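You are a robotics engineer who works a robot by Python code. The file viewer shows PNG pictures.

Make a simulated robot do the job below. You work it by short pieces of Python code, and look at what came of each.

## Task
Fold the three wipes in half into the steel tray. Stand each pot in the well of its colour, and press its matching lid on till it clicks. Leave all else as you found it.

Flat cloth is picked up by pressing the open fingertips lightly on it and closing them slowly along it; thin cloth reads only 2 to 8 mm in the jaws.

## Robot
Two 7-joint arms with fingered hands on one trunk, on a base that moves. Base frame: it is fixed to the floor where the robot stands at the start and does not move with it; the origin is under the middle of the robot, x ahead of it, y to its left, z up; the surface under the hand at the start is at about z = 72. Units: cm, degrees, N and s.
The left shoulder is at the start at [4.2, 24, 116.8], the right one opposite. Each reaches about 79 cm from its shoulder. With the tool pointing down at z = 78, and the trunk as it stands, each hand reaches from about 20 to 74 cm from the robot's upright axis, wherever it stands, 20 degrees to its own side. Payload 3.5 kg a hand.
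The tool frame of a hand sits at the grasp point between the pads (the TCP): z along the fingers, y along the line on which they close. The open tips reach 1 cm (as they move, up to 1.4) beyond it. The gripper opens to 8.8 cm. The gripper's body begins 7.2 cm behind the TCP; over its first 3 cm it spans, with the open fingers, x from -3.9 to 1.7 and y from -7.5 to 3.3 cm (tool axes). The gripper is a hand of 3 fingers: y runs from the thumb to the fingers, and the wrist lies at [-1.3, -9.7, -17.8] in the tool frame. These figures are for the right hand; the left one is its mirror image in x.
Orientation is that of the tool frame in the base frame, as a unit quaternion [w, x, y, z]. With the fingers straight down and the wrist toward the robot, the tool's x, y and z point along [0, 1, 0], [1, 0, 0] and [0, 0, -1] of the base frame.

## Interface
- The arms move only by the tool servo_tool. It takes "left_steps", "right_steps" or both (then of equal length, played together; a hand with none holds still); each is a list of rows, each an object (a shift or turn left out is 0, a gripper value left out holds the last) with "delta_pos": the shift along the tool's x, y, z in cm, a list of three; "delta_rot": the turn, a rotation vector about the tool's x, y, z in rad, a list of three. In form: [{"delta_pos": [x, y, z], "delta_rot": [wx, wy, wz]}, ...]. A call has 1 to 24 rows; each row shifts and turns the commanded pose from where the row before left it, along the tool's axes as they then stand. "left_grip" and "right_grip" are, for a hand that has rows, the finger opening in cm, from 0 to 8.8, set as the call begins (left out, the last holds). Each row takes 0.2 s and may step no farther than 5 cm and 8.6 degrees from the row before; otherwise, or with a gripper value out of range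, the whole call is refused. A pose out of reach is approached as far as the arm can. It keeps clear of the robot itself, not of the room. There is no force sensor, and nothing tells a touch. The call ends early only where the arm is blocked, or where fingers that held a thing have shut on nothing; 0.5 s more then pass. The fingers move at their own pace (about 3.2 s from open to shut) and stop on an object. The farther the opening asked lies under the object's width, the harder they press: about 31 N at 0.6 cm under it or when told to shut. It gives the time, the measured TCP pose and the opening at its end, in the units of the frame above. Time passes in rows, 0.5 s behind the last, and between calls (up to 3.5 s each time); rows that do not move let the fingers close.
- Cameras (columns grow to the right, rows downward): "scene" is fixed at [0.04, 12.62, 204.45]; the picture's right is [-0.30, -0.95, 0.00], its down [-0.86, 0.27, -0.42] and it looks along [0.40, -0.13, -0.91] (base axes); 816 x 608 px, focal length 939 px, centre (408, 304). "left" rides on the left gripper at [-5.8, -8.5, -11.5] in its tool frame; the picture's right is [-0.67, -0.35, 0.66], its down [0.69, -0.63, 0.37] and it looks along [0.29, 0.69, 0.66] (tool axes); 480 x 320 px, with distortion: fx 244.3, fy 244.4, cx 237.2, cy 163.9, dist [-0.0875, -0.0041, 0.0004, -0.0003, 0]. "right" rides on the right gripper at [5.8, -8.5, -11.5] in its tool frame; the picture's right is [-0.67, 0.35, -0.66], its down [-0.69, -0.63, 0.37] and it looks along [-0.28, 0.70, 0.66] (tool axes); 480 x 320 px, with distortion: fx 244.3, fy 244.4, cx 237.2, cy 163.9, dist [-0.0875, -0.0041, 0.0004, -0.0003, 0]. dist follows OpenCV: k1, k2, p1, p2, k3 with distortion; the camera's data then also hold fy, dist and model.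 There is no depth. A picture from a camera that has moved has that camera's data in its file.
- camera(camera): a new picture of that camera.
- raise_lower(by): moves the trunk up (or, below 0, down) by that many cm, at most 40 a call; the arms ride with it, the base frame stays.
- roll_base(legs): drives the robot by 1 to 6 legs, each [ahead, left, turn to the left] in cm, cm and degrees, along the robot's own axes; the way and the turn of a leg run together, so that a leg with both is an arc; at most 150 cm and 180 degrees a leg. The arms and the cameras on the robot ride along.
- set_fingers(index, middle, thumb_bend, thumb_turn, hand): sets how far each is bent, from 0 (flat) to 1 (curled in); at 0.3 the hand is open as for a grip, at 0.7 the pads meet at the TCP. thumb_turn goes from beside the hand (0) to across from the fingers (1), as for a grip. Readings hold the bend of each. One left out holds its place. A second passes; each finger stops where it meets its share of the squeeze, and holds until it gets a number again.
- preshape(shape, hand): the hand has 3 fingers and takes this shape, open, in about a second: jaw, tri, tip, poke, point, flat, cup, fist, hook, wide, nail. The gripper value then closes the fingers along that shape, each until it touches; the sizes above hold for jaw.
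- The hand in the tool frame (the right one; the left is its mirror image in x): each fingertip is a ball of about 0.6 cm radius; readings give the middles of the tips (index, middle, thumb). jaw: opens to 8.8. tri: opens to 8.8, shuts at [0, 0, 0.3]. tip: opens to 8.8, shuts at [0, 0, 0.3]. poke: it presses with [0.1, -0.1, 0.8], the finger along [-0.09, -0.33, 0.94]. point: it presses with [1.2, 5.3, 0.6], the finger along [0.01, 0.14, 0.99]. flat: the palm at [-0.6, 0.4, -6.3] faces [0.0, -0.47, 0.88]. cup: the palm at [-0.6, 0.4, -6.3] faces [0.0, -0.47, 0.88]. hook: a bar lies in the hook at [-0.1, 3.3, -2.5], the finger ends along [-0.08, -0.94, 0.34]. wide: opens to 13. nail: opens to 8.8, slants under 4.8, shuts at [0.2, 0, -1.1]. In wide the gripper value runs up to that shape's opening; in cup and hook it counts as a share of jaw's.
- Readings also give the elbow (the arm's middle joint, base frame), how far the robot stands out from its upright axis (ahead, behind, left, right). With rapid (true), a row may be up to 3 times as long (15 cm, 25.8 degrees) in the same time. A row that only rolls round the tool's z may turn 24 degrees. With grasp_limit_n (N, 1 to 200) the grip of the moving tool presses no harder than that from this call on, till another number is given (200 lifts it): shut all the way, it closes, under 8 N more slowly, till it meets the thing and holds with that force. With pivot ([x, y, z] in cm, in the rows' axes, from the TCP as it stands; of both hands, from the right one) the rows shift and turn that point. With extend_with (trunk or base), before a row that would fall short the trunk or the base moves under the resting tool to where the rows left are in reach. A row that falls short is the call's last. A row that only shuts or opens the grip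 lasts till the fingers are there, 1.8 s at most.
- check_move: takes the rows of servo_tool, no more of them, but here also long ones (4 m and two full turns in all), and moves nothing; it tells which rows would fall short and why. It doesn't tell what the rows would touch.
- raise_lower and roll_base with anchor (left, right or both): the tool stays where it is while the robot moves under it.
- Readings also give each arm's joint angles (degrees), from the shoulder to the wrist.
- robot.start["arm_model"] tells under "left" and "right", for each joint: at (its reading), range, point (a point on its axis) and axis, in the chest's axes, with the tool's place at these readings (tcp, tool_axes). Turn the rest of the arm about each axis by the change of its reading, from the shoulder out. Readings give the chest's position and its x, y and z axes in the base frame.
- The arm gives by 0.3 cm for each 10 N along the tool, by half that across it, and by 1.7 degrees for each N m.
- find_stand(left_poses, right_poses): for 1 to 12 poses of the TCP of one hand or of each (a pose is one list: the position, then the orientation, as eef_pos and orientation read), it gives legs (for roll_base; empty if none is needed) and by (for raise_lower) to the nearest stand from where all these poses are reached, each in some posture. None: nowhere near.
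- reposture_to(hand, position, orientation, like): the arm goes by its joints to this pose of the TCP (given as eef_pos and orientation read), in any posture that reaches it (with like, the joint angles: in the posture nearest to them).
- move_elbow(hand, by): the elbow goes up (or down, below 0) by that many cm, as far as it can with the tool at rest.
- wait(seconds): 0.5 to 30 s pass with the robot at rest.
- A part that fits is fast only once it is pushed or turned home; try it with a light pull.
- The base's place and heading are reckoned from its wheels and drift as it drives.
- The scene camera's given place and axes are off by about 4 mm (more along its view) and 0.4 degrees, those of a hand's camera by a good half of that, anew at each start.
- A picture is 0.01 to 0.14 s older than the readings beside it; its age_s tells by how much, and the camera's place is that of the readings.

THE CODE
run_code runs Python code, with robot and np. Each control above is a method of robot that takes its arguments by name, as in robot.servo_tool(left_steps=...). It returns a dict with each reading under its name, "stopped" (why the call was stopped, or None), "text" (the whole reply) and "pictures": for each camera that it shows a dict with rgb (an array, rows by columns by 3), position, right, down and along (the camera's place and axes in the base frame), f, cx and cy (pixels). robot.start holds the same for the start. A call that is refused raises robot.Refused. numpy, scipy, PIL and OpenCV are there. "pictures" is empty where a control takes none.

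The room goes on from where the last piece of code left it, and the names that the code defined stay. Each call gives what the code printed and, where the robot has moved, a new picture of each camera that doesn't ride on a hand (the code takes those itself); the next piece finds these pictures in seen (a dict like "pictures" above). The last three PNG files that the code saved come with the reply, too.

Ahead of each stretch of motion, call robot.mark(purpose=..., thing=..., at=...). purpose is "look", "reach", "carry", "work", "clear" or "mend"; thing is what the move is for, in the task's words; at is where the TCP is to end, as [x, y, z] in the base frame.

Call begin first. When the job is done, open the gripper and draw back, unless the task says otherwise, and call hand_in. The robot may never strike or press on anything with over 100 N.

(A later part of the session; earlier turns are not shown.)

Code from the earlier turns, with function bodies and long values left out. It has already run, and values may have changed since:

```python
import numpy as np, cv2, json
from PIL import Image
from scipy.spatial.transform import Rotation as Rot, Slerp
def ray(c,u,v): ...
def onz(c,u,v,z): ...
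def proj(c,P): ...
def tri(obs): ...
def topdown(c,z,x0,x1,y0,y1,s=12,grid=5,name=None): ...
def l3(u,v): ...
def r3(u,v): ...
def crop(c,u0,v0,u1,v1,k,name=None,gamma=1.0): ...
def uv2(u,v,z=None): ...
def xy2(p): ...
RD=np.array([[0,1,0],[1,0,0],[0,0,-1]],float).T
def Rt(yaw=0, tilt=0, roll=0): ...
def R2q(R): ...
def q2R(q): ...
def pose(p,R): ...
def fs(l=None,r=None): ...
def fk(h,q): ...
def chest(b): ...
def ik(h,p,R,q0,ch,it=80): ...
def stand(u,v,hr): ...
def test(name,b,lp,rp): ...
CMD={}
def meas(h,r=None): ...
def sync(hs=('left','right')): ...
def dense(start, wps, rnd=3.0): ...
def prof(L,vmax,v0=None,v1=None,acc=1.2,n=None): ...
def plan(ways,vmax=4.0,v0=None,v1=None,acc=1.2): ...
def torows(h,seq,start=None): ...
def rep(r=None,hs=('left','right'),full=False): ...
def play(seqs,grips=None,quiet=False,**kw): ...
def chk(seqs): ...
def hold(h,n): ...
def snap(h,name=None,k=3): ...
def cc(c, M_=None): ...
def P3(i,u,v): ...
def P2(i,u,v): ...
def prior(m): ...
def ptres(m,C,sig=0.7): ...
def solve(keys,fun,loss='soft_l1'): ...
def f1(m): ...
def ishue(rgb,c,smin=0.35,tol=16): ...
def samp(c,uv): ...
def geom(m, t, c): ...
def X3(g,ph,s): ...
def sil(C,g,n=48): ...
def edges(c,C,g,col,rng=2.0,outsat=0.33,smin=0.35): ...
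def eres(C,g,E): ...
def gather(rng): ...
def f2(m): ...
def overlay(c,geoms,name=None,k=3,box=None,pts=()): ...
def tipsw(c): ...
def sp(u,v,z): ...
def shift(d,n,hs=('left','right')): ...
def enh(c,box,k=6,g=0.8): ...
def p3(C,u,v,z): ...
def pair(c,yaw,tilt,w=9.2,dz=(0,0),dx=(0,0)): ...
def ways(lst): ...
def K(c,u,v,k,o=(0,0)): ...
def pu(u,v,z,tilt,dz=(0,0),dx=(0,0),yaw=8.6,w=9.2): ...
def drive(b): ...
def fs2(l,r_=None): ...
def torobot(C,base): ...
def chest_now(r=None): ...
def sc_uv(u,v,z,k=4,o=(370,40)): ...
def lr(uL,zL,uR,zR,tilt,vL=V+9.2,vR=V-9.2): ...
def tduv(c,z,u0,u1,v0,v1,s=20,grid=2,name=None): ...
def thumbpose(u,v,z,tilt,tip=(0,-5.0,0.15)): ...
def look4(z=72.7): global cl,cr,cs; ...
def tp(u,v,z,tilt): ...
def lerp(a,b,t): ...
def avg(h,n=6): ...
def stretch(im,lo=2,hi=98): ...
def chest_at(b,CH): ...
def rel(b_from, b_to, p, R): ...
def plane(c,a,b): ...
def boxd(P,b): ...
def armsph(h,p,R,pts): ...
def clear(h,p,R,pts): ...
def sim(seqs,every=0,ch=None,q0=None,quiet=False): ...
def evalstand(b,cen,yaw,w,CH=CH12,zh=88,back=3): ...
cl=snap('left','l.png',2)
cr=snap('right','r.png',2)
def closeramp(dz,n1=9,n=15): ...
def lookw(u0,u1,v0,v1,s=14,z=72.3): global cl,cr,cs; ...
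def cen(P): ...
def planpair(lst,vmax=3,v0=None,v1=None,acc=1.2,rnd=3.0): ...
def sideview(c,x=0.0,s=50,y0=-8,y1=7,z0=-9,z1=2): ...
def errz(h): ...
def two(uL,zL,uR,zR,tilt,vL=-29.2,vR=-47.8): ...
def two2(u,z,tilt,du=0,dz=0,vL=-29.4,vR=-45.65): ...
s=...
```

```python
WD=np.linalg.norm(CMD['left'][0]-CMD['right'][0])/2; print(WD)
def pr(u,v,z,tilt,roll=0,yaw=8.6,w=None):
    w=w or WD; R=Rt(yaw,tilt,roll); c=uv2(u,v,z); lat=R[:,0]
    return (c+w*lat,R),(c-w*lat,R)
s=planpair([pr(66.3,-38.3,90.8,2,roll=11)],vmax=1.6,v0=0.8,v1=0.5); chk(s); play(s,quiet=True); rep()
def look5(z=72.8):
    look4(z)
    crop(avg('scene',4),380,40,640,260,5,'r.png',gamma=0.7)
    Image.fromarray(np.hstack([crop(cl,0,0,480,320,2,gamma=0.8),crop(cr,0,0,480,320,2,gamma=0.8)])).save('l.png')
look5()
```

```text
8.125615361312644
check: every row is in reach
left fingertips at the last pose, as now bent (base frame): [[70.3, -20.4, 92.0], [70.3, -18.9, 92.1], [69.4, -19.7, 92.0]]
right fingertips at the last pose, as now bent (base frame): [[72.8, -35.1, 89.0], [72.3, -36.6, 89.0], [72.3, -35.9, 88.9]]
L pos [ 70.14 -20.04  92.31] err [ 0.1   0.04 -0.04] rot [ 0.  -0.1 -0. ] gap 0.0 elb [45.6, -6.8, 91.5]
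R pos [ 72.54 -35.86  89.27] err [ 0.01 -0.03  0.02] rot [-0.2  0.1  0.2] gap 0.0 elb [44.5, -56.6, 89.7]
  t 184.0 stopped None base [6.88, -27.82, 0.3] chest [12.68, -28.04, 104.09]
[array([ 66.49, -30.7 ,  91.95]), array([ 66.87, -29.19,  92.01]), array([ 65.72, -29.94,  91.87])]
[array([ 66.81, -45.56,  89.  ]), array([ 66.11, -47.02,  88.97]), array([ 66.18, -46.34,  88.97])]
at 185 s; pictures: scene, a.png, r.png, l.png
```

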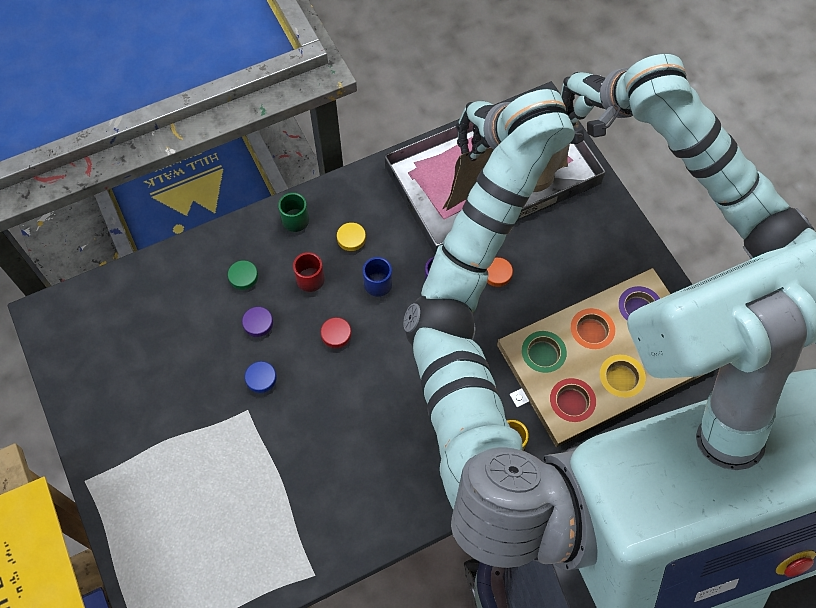

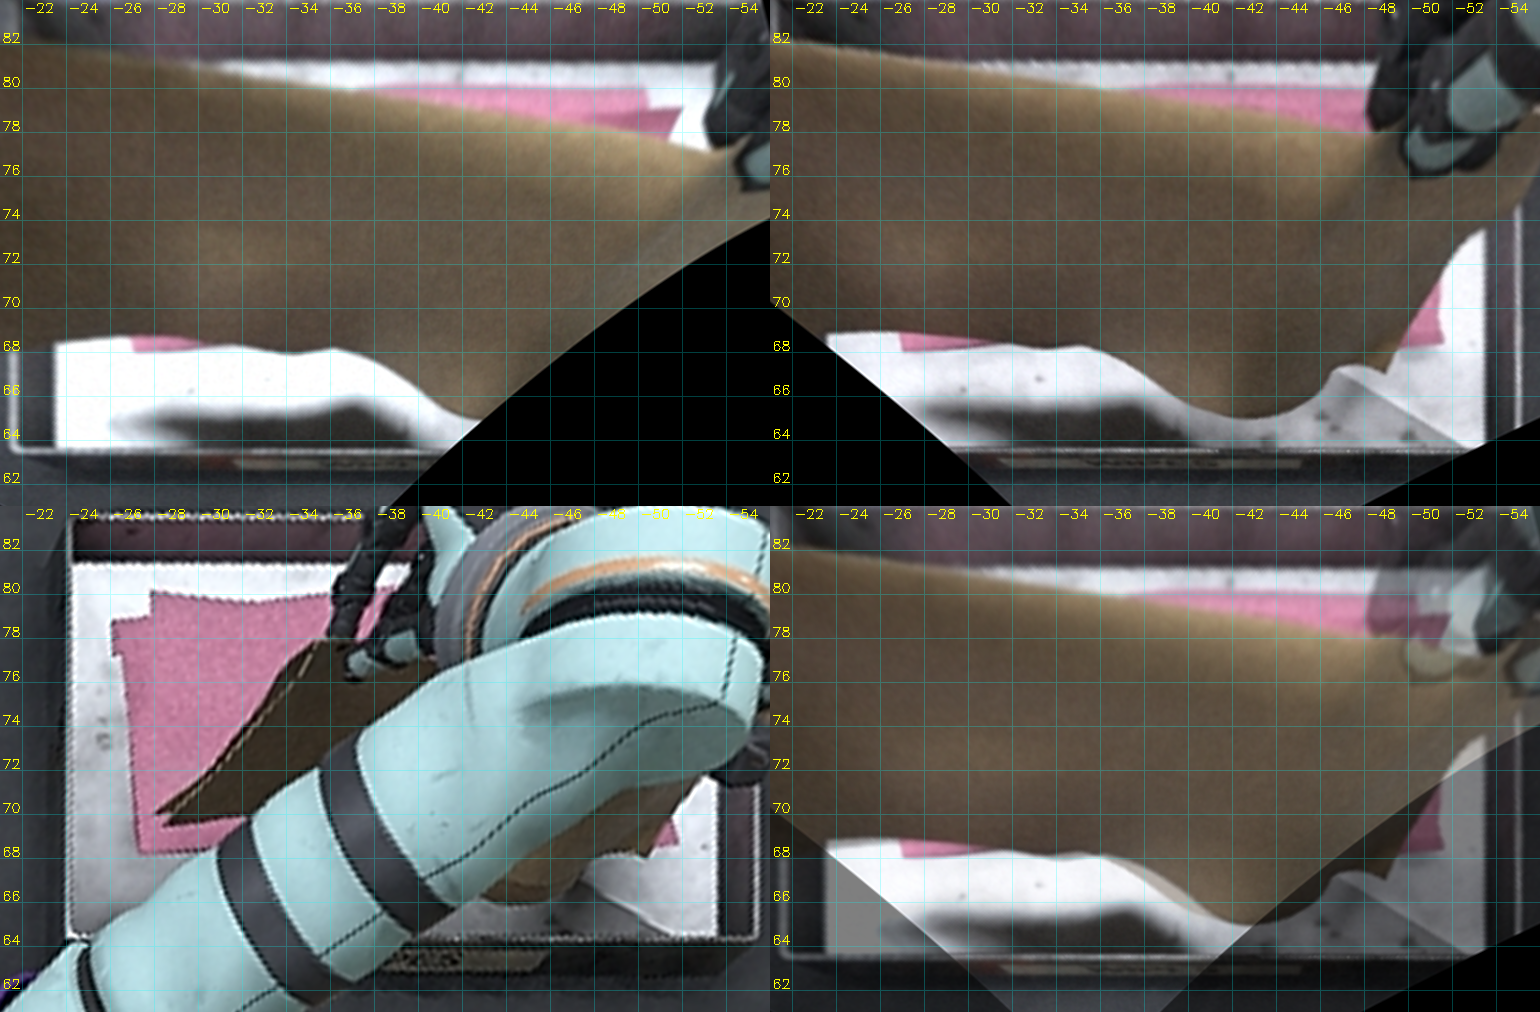

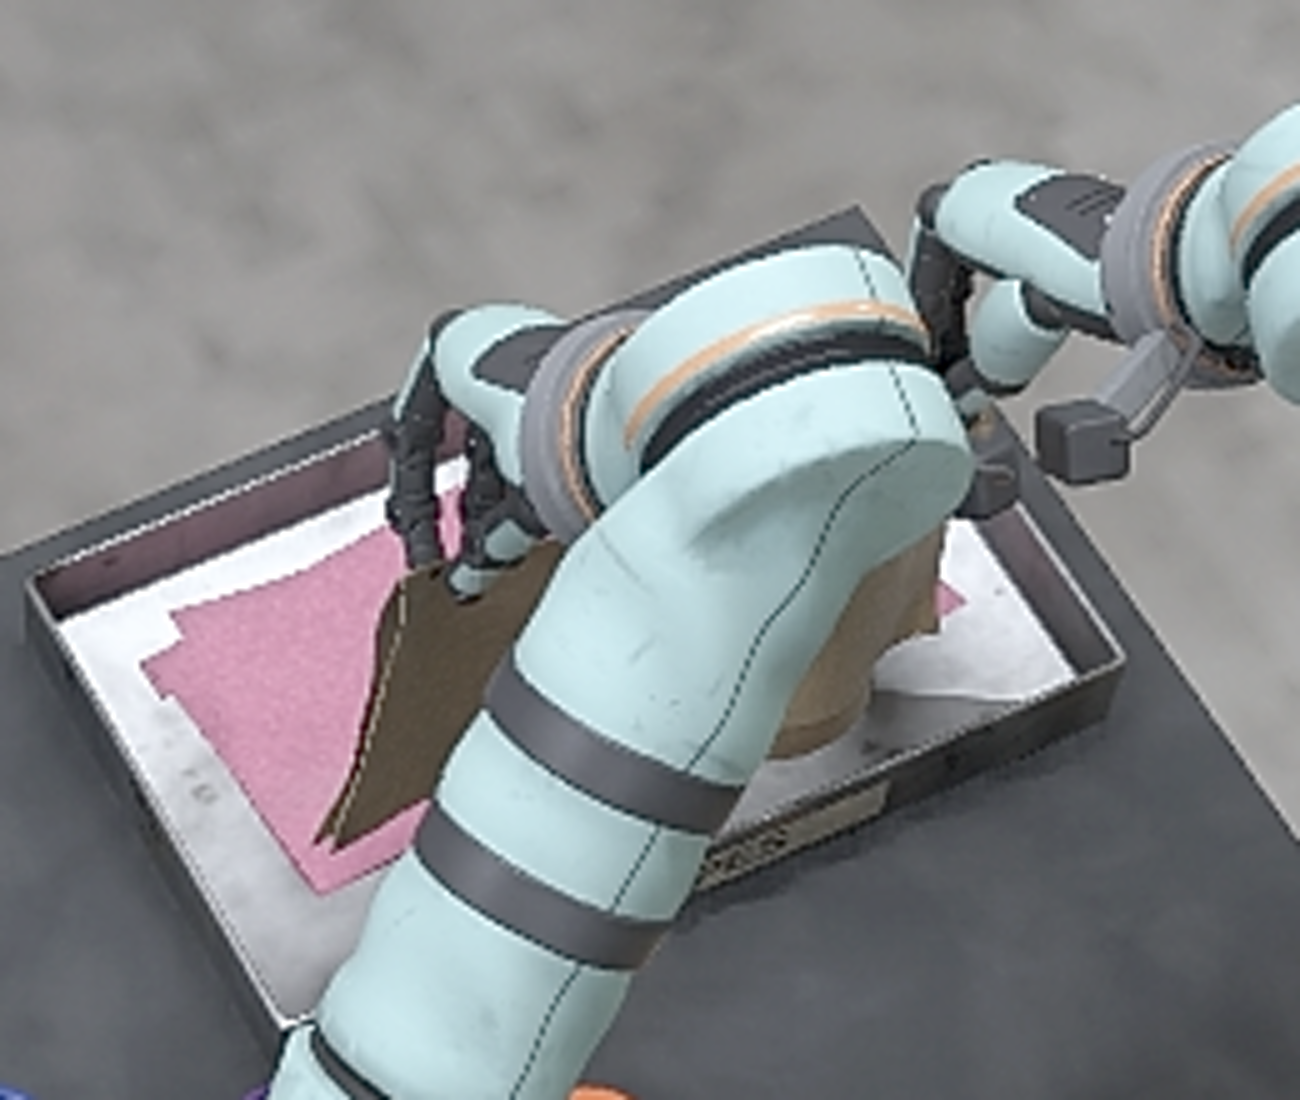

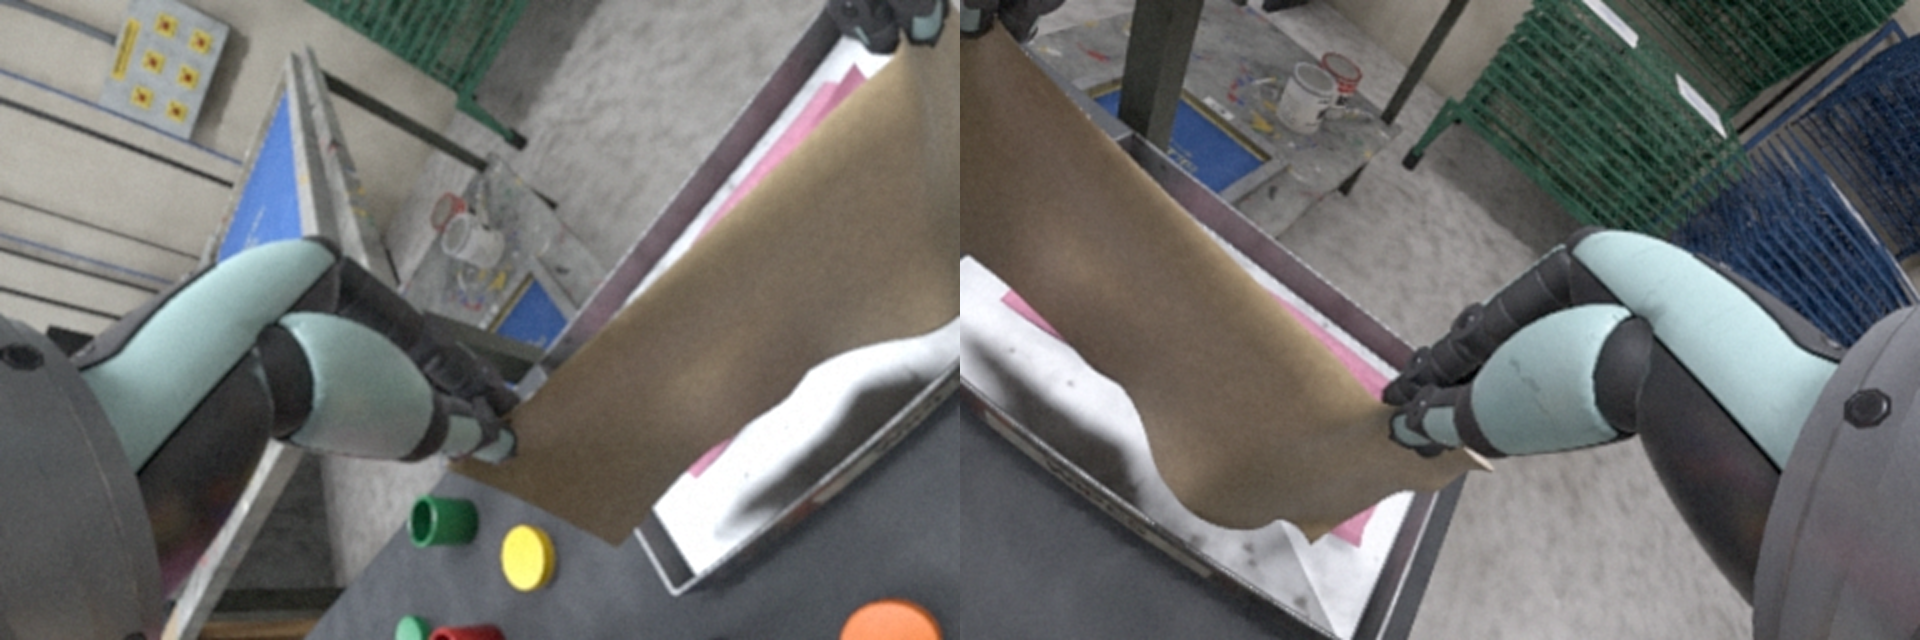

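```python
robot.mark(purpose='work',thing='tan wipe',at=[float(a) for a in uv2(75,-37,76)])
s=planpair([pr(65.6,-40.3,88.2,2,10),pr(67.8,-39.7,86.1,2,6),pr(70.6,-38.5,84.3,2,2)],vmax=1.3,v0=0.8,v1=0.6,rnd=1.0); sim(s); chk(s); play(s,quiet=True); rep()
look5()
```

```text
left max err 0.00 clear (9.3, 'upper/potorange', 2) q end [  74.   21.  -29.   81.   55. -117.   87.] elb [45. -9. 90.]
right max err 0.01 clear (11.5, 'upper/table', 2) q end [ 73.  21. -23.  75.  55. -99.  59.] elb [ 37. -61.  90.]
check: every row is in reach
left fingertips at the last pose, as now bent (base frame): [[74.5, -19.9, 84.2], [74.7, -18.3, 84.1], [73.7, -19.2, 84.2]]
right fingertips at the last pose, as now bent (base frame): [[77.1, -34.9, 83.7], [76.6, -36.4, 83.9], [76.6, -35.7, 83.7]]
L pos [ 74.44 -19.44  84.51] err [ 0.1   0.04 -0.07] rot [-0.   0.1  0.2] gap 0.0 elb [45.0, -2.1, 90.3]
R pos [ 76.84 -35.51  83.97] err [ 0.05  0.03 -0.05] rot [-0.   0.1 -0. ] gap 0.0 elb [45.1, -54.5, 90.3]
  t 186.7 stopped None base [6.88, -27.82, 0.3] chest [12.7, -28.01, 104.08]
[array([ 70.83, -30.8 ,  84.22]), array([ 71.21, -29.3 ,  84.04]), array([ 70.06, -30.06,  84.02])]
[array([ 71.12, -45.91,  83.59]), array([ 70.41, -47.36,  83.79]), array([ 70.49, -46.68,  83.68])]
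at 187 s; pictures: scene, a.png, r.png, l.png
```

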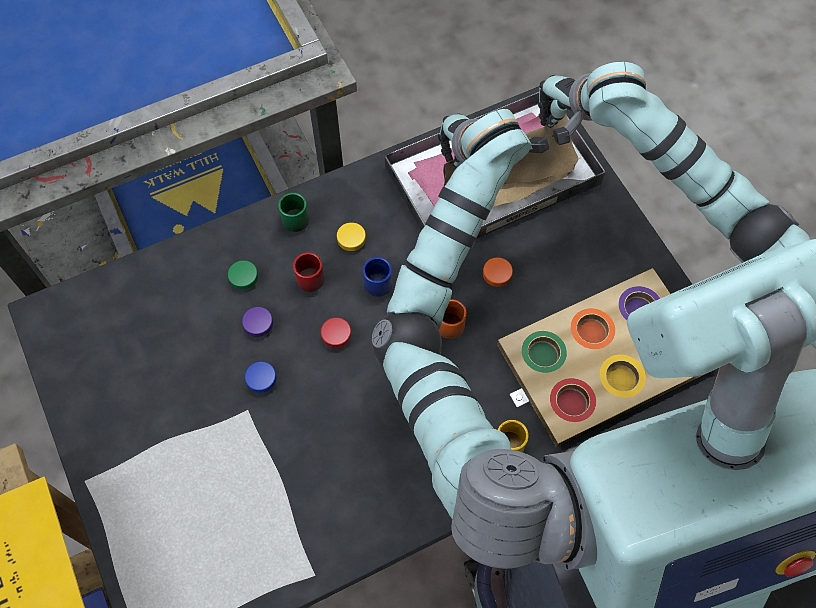

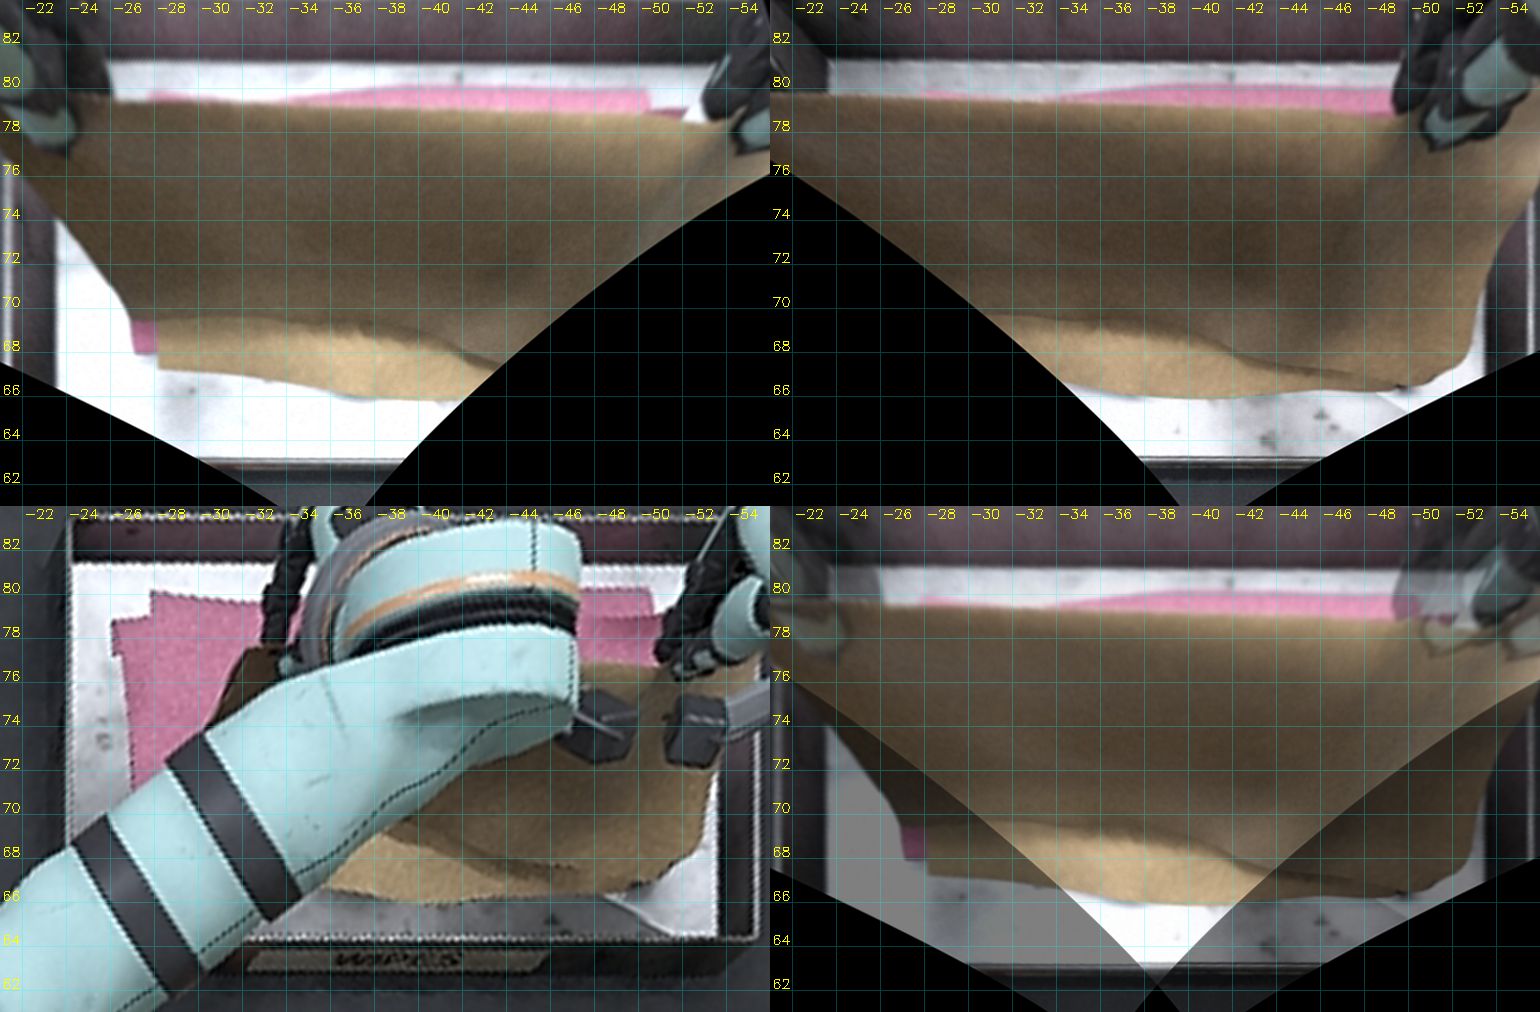

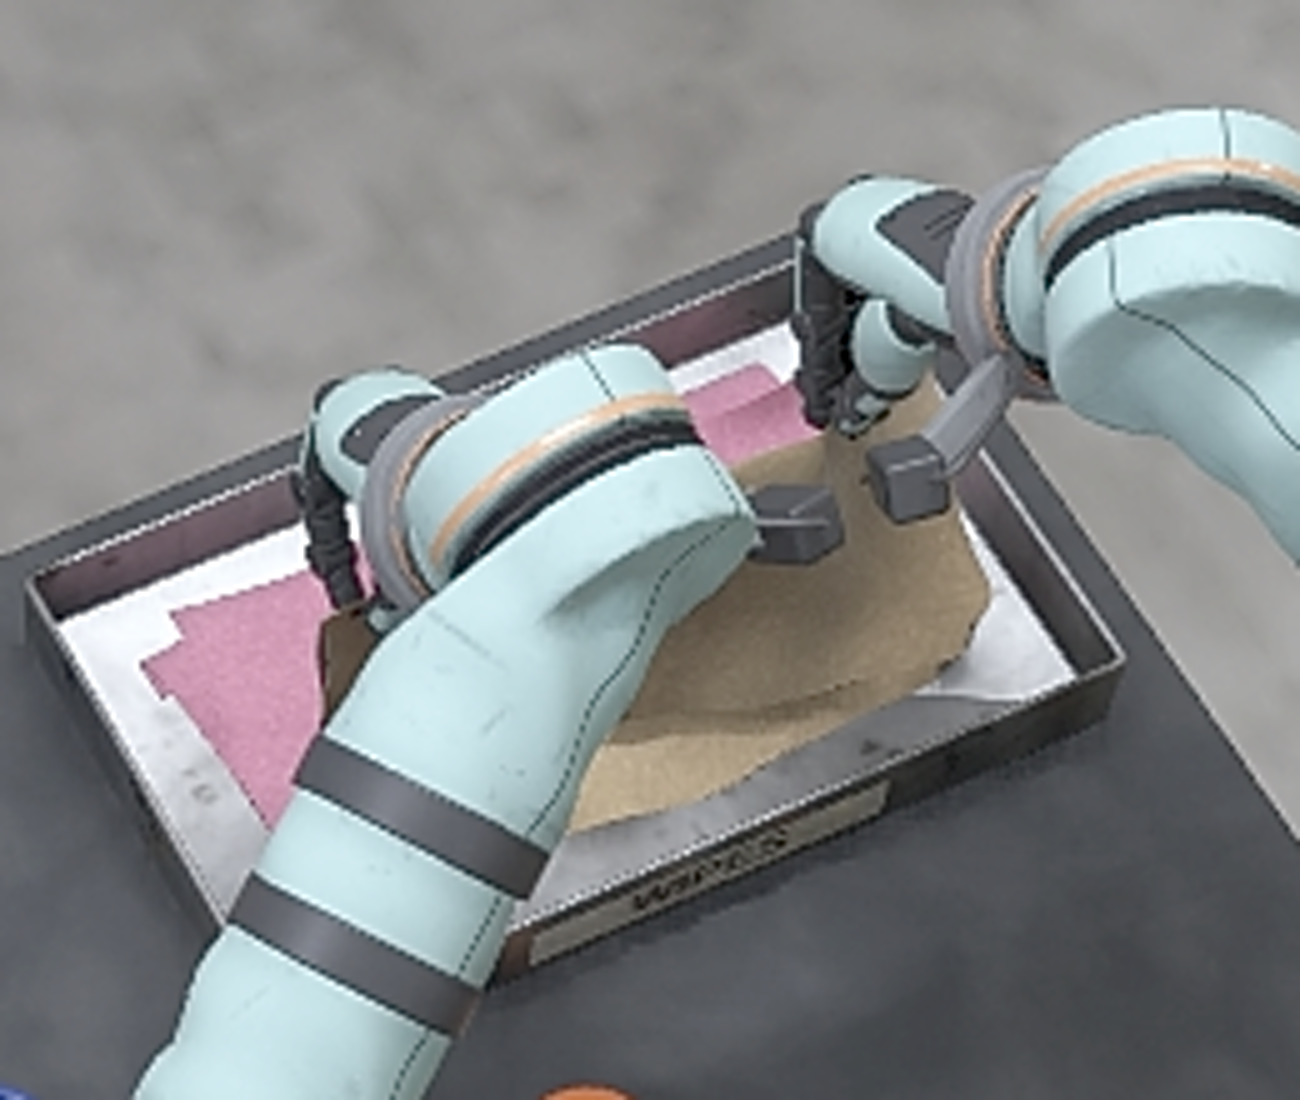

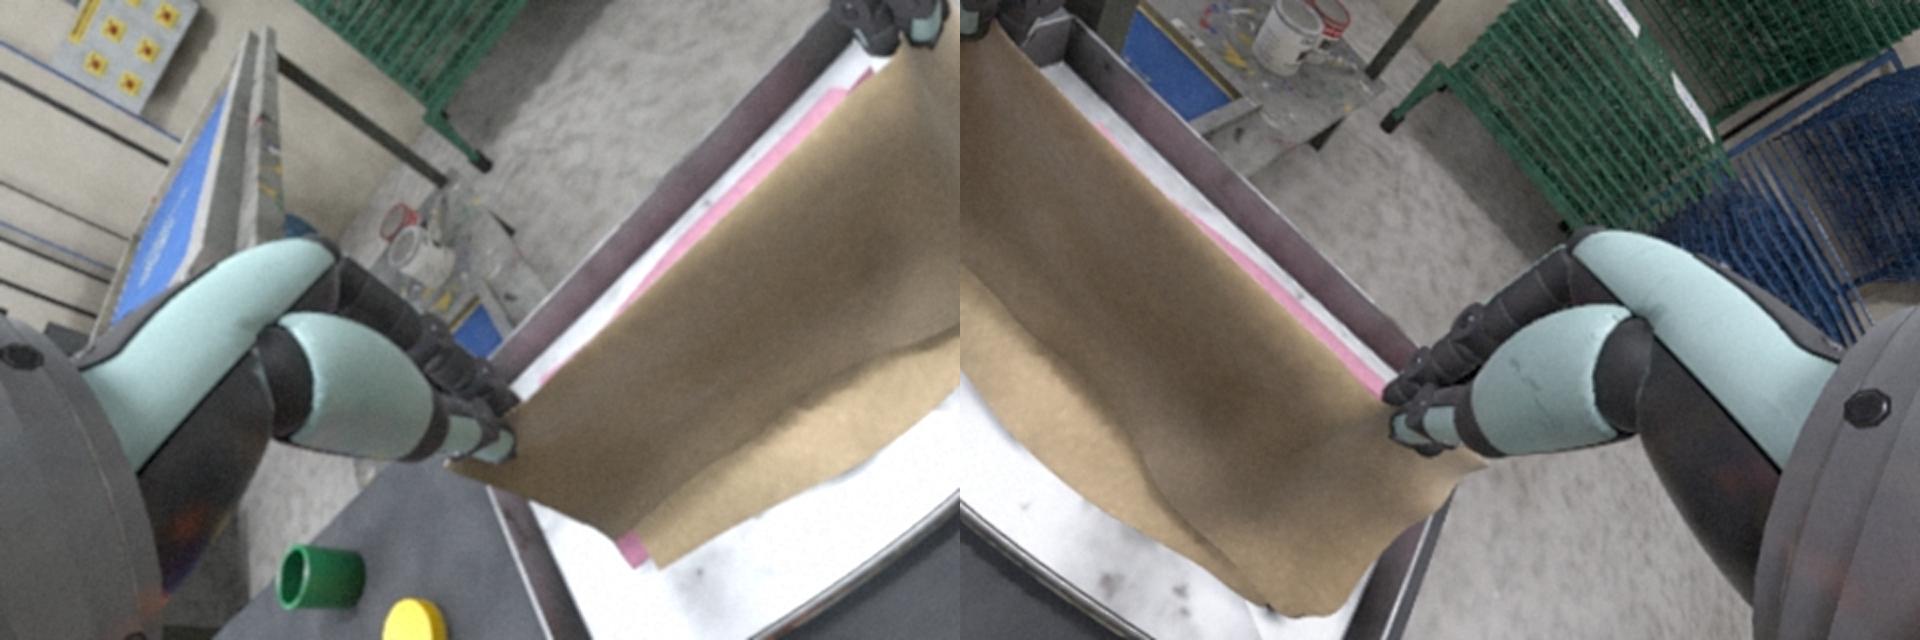

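```python
s=planpair([pr(72.4,-37.0,85.0,2,-2,yaw=12)],vmax=1.0,v0=0.7,v1=0.6); chk(s); play(s,quiet=True); rep()
look5()
```

```text
check: every row is in reach
left fingertips at the last pose, as now bent (base frame): [[75.7, -18.2, 84.4], [75.8, -16.7, 84.2], [74.8, -17.6, 84.3]]
right fingertips at the last pose, as now bent (base frame): [[79.1, -33.1, 84.9], [78.6, -34.6, 85.2], [78.6, -33.9, 85.0]]
L pos [ 75.53 -17.78  84.7 ] err [ 0.09  0.03 -0.02] rot [-0.3  0.3  0. ] gap 0.0 elb [44.91, -1.0, 90.3]
R pos [ 78.82 -33.68  85.27] err [ 0.02  0.02 -0.01] rot [0.1 0.2 0.1] gap 0.0 elb [46.5, -52.1, 93.0]
  t 188.2 stopped None base [6.88, -27.82, 0.3] chest [12.7, -28.0, 104.09]
[array([ 72.18, -29.34,  84.44]), array([ 72.48, -27.84,  84.16]), array([ 71.37, -28.65,  84.19])]
[array([ 73.31, -44.4 ,  84.84]), array([ 72.66, -46.03,  85.14]), array([ 72.72, -45.2 ,  84.99])]
at 188 s; pictures: scene, a.png, r.png, l.png
```

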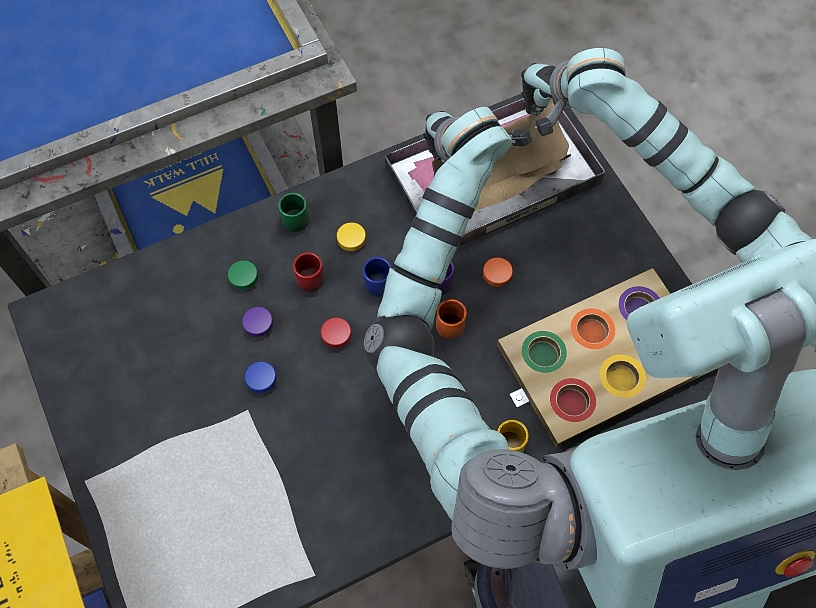

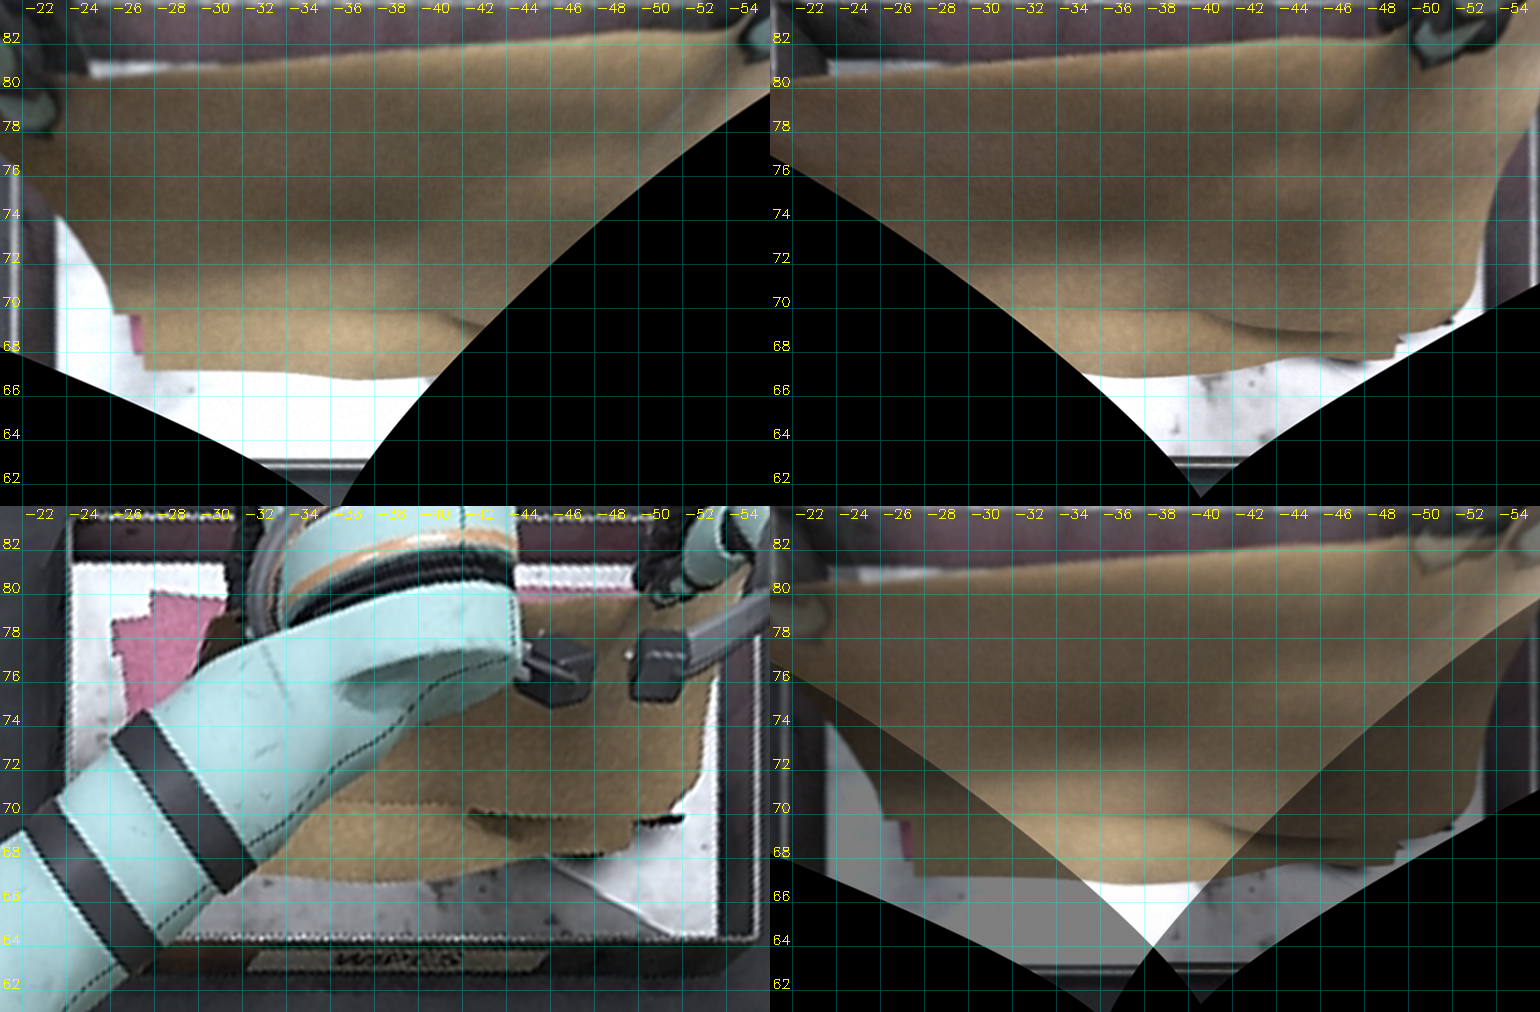

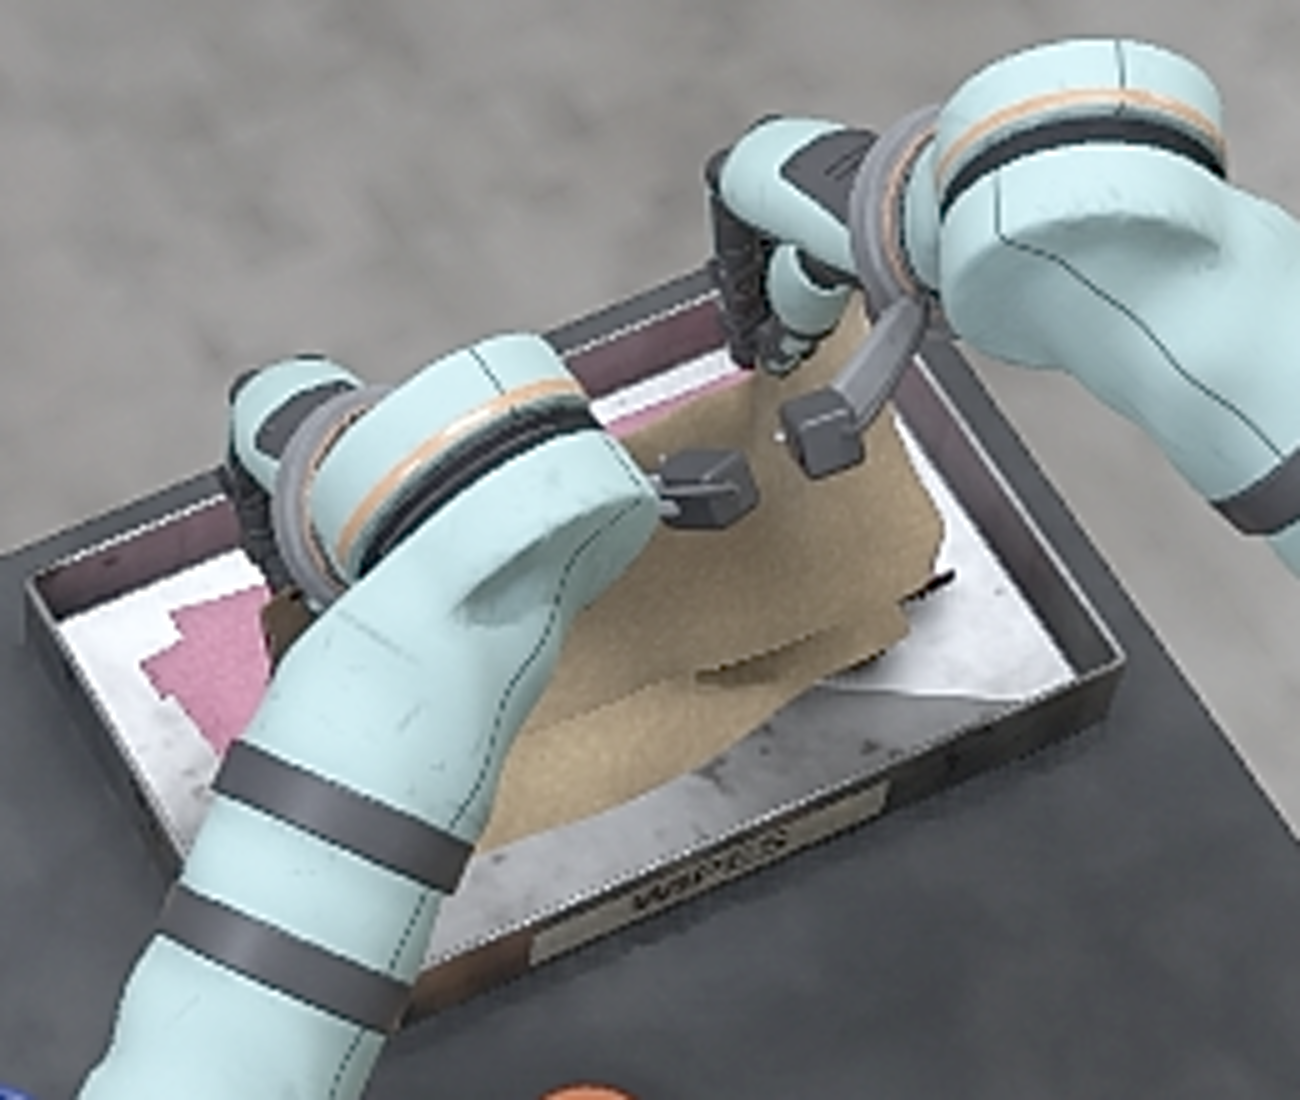

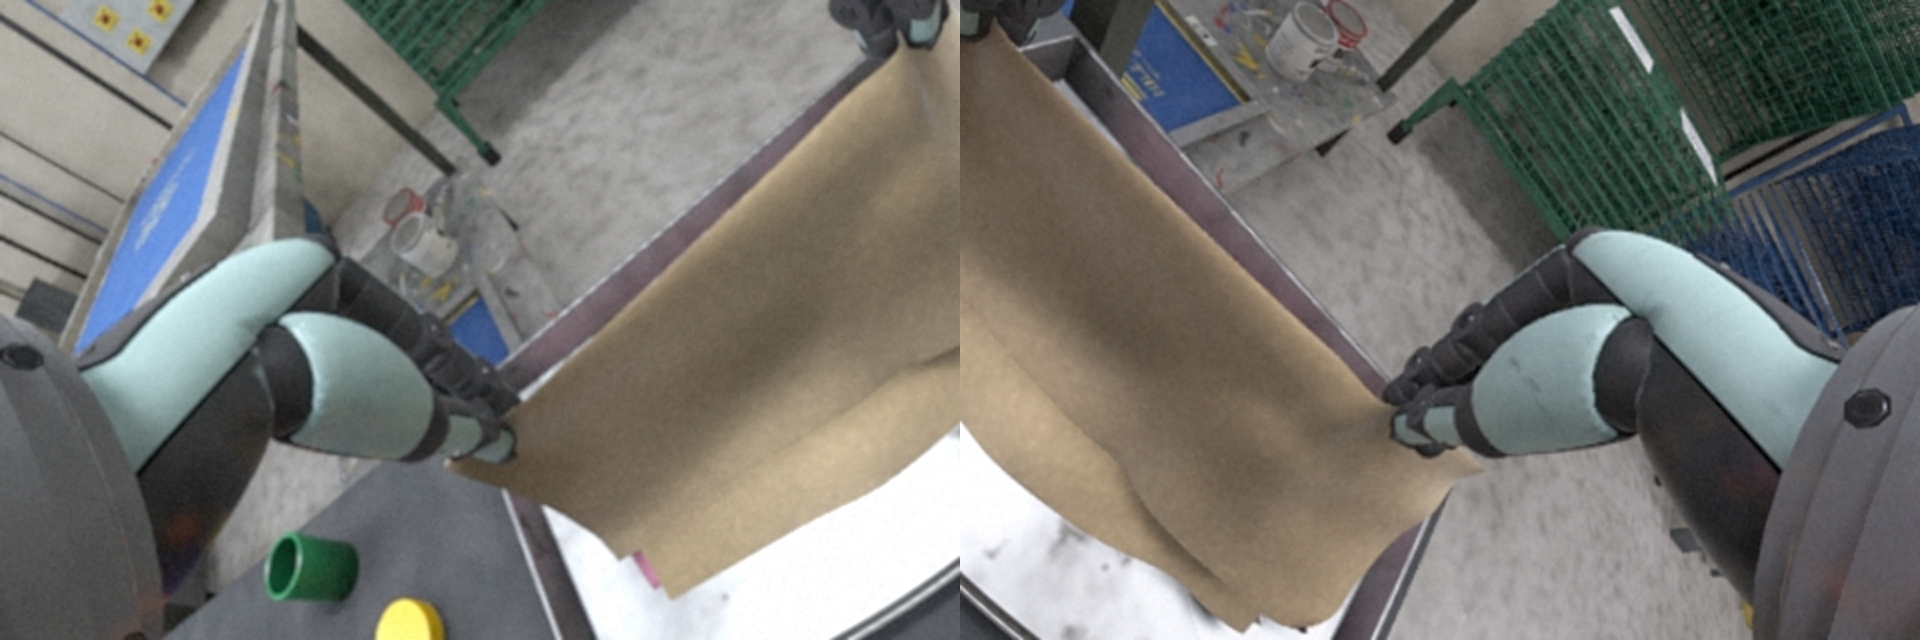

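```python
b=avg('right',10); ca=avg('scene',12)
crop(b,60,220,240,320,7,'c.png',gamma=1.0); crop(ca,510,120,600,190,14,'b.png',gamma=0.9);
```

```text
at 188 s; pictures: c.png, b.png
```

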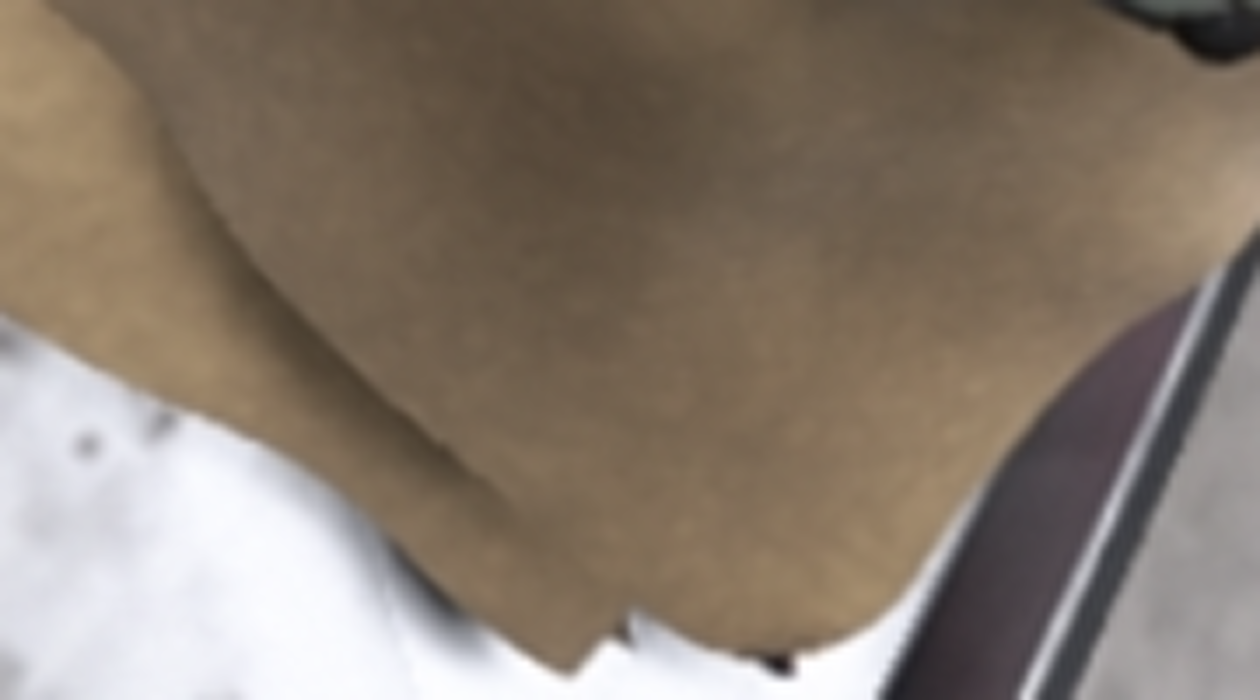

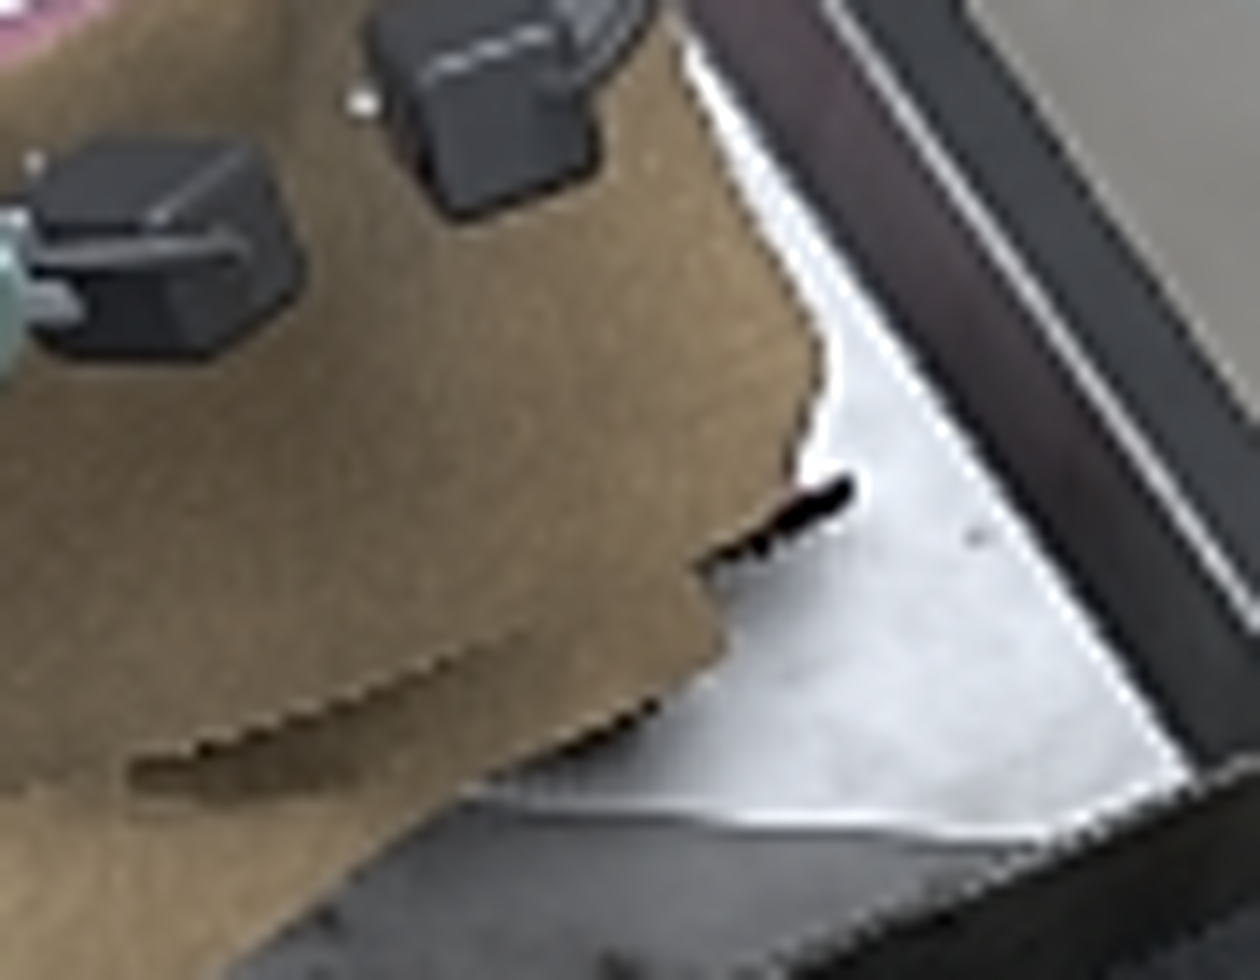

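```python
def lr(L,R_,tilt=2):
    a=uv2(*L); b=uv2(*R_); c=(a+b)/2; d=(a-b)/np.linalg.norm(a-b)
    yaw=np.degrees(np.arctan2(-d[0],d[1])); roll=np.degrees(np.arcsin(d[2]))
    R=Rot.from_euler('z',yaw,degrees=True).as_matrix()@Rot.from_euler('x',roll,degrees=True).as_matrix()@Rot.from_euler('y',-tilt,degrees=True).as_matrix()@RD
    return (c+WD*d,R),(c-WD*d,R)
robot.mark(purpose='mend',thing='tan wipe',at=[float(a) for a in uv2(65.6,-43,90)])
P0=lr((66.0,-35.0,92.2),(65.6,-51.0,88.6),8)
s=planpair([lr((69.5,-29.8,89.8),(70,-46,88.9),5),P0],vmax=1.6,v0=0.8,v1=0.5,rnd=2); sim(s); chk(s); play(s,quiet=True); rep()
look5()
```

```text
left max err 0.01 clear (10.4, 'upper/potorange', 6) q end [  81.   11.  -29.   85.   58. -143.   97.] elb [ 45. -15.  93.]
right max err 0.01 clear (11.5, 'upper/table', 8) q end [  62.   29.  -12.   98.   64. -105.   66.] elb [ 33. -66.  87.]
check: every row is in reach
left fingertips at the last pose, as now bent (base frame): [[70.7, -25.2, 91.8], [71.0, -23.6, 92.0], [69.9, -24.4, 91.8]]
right fingertips at the last pose, as now bent (base frame): [[72.8, -39.8, 88.4], [72.3, -41.4, 88.3], [72.3, -40.6, 88.3]]
L pos [ 70.57 -24.9   92.19] err [ 0.07 -0.09  0.01] rot [-0.4  0.   0.2] gap 0.0 elb [46.0, -7.9, 93.0]
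R pos [ 72.43 -40.59  88.64] err [-0.05 -0.05  0.02] rot [-0.4  0.1 -0.1] gap 0.0 elb [42.0, -60.1, 87.3]
  t 190.8 stopped None base [6.88, -27.82, 0.3] chest [12.58, -28.06, 104.22]
[array([ 66.15, -35.61,  91.78]), array([ 66.64, -34.08,  91.97]), array([ 65.8 , -34.71,  91.94])]
[array([ 66.06, -50.24,  88.44]), array([ 65.25, -51.82,  88.26]), array([ 65.4 , -50.98,  88.32])]
at 192 s; pictures: scene, a.png, r.png, l.png
```

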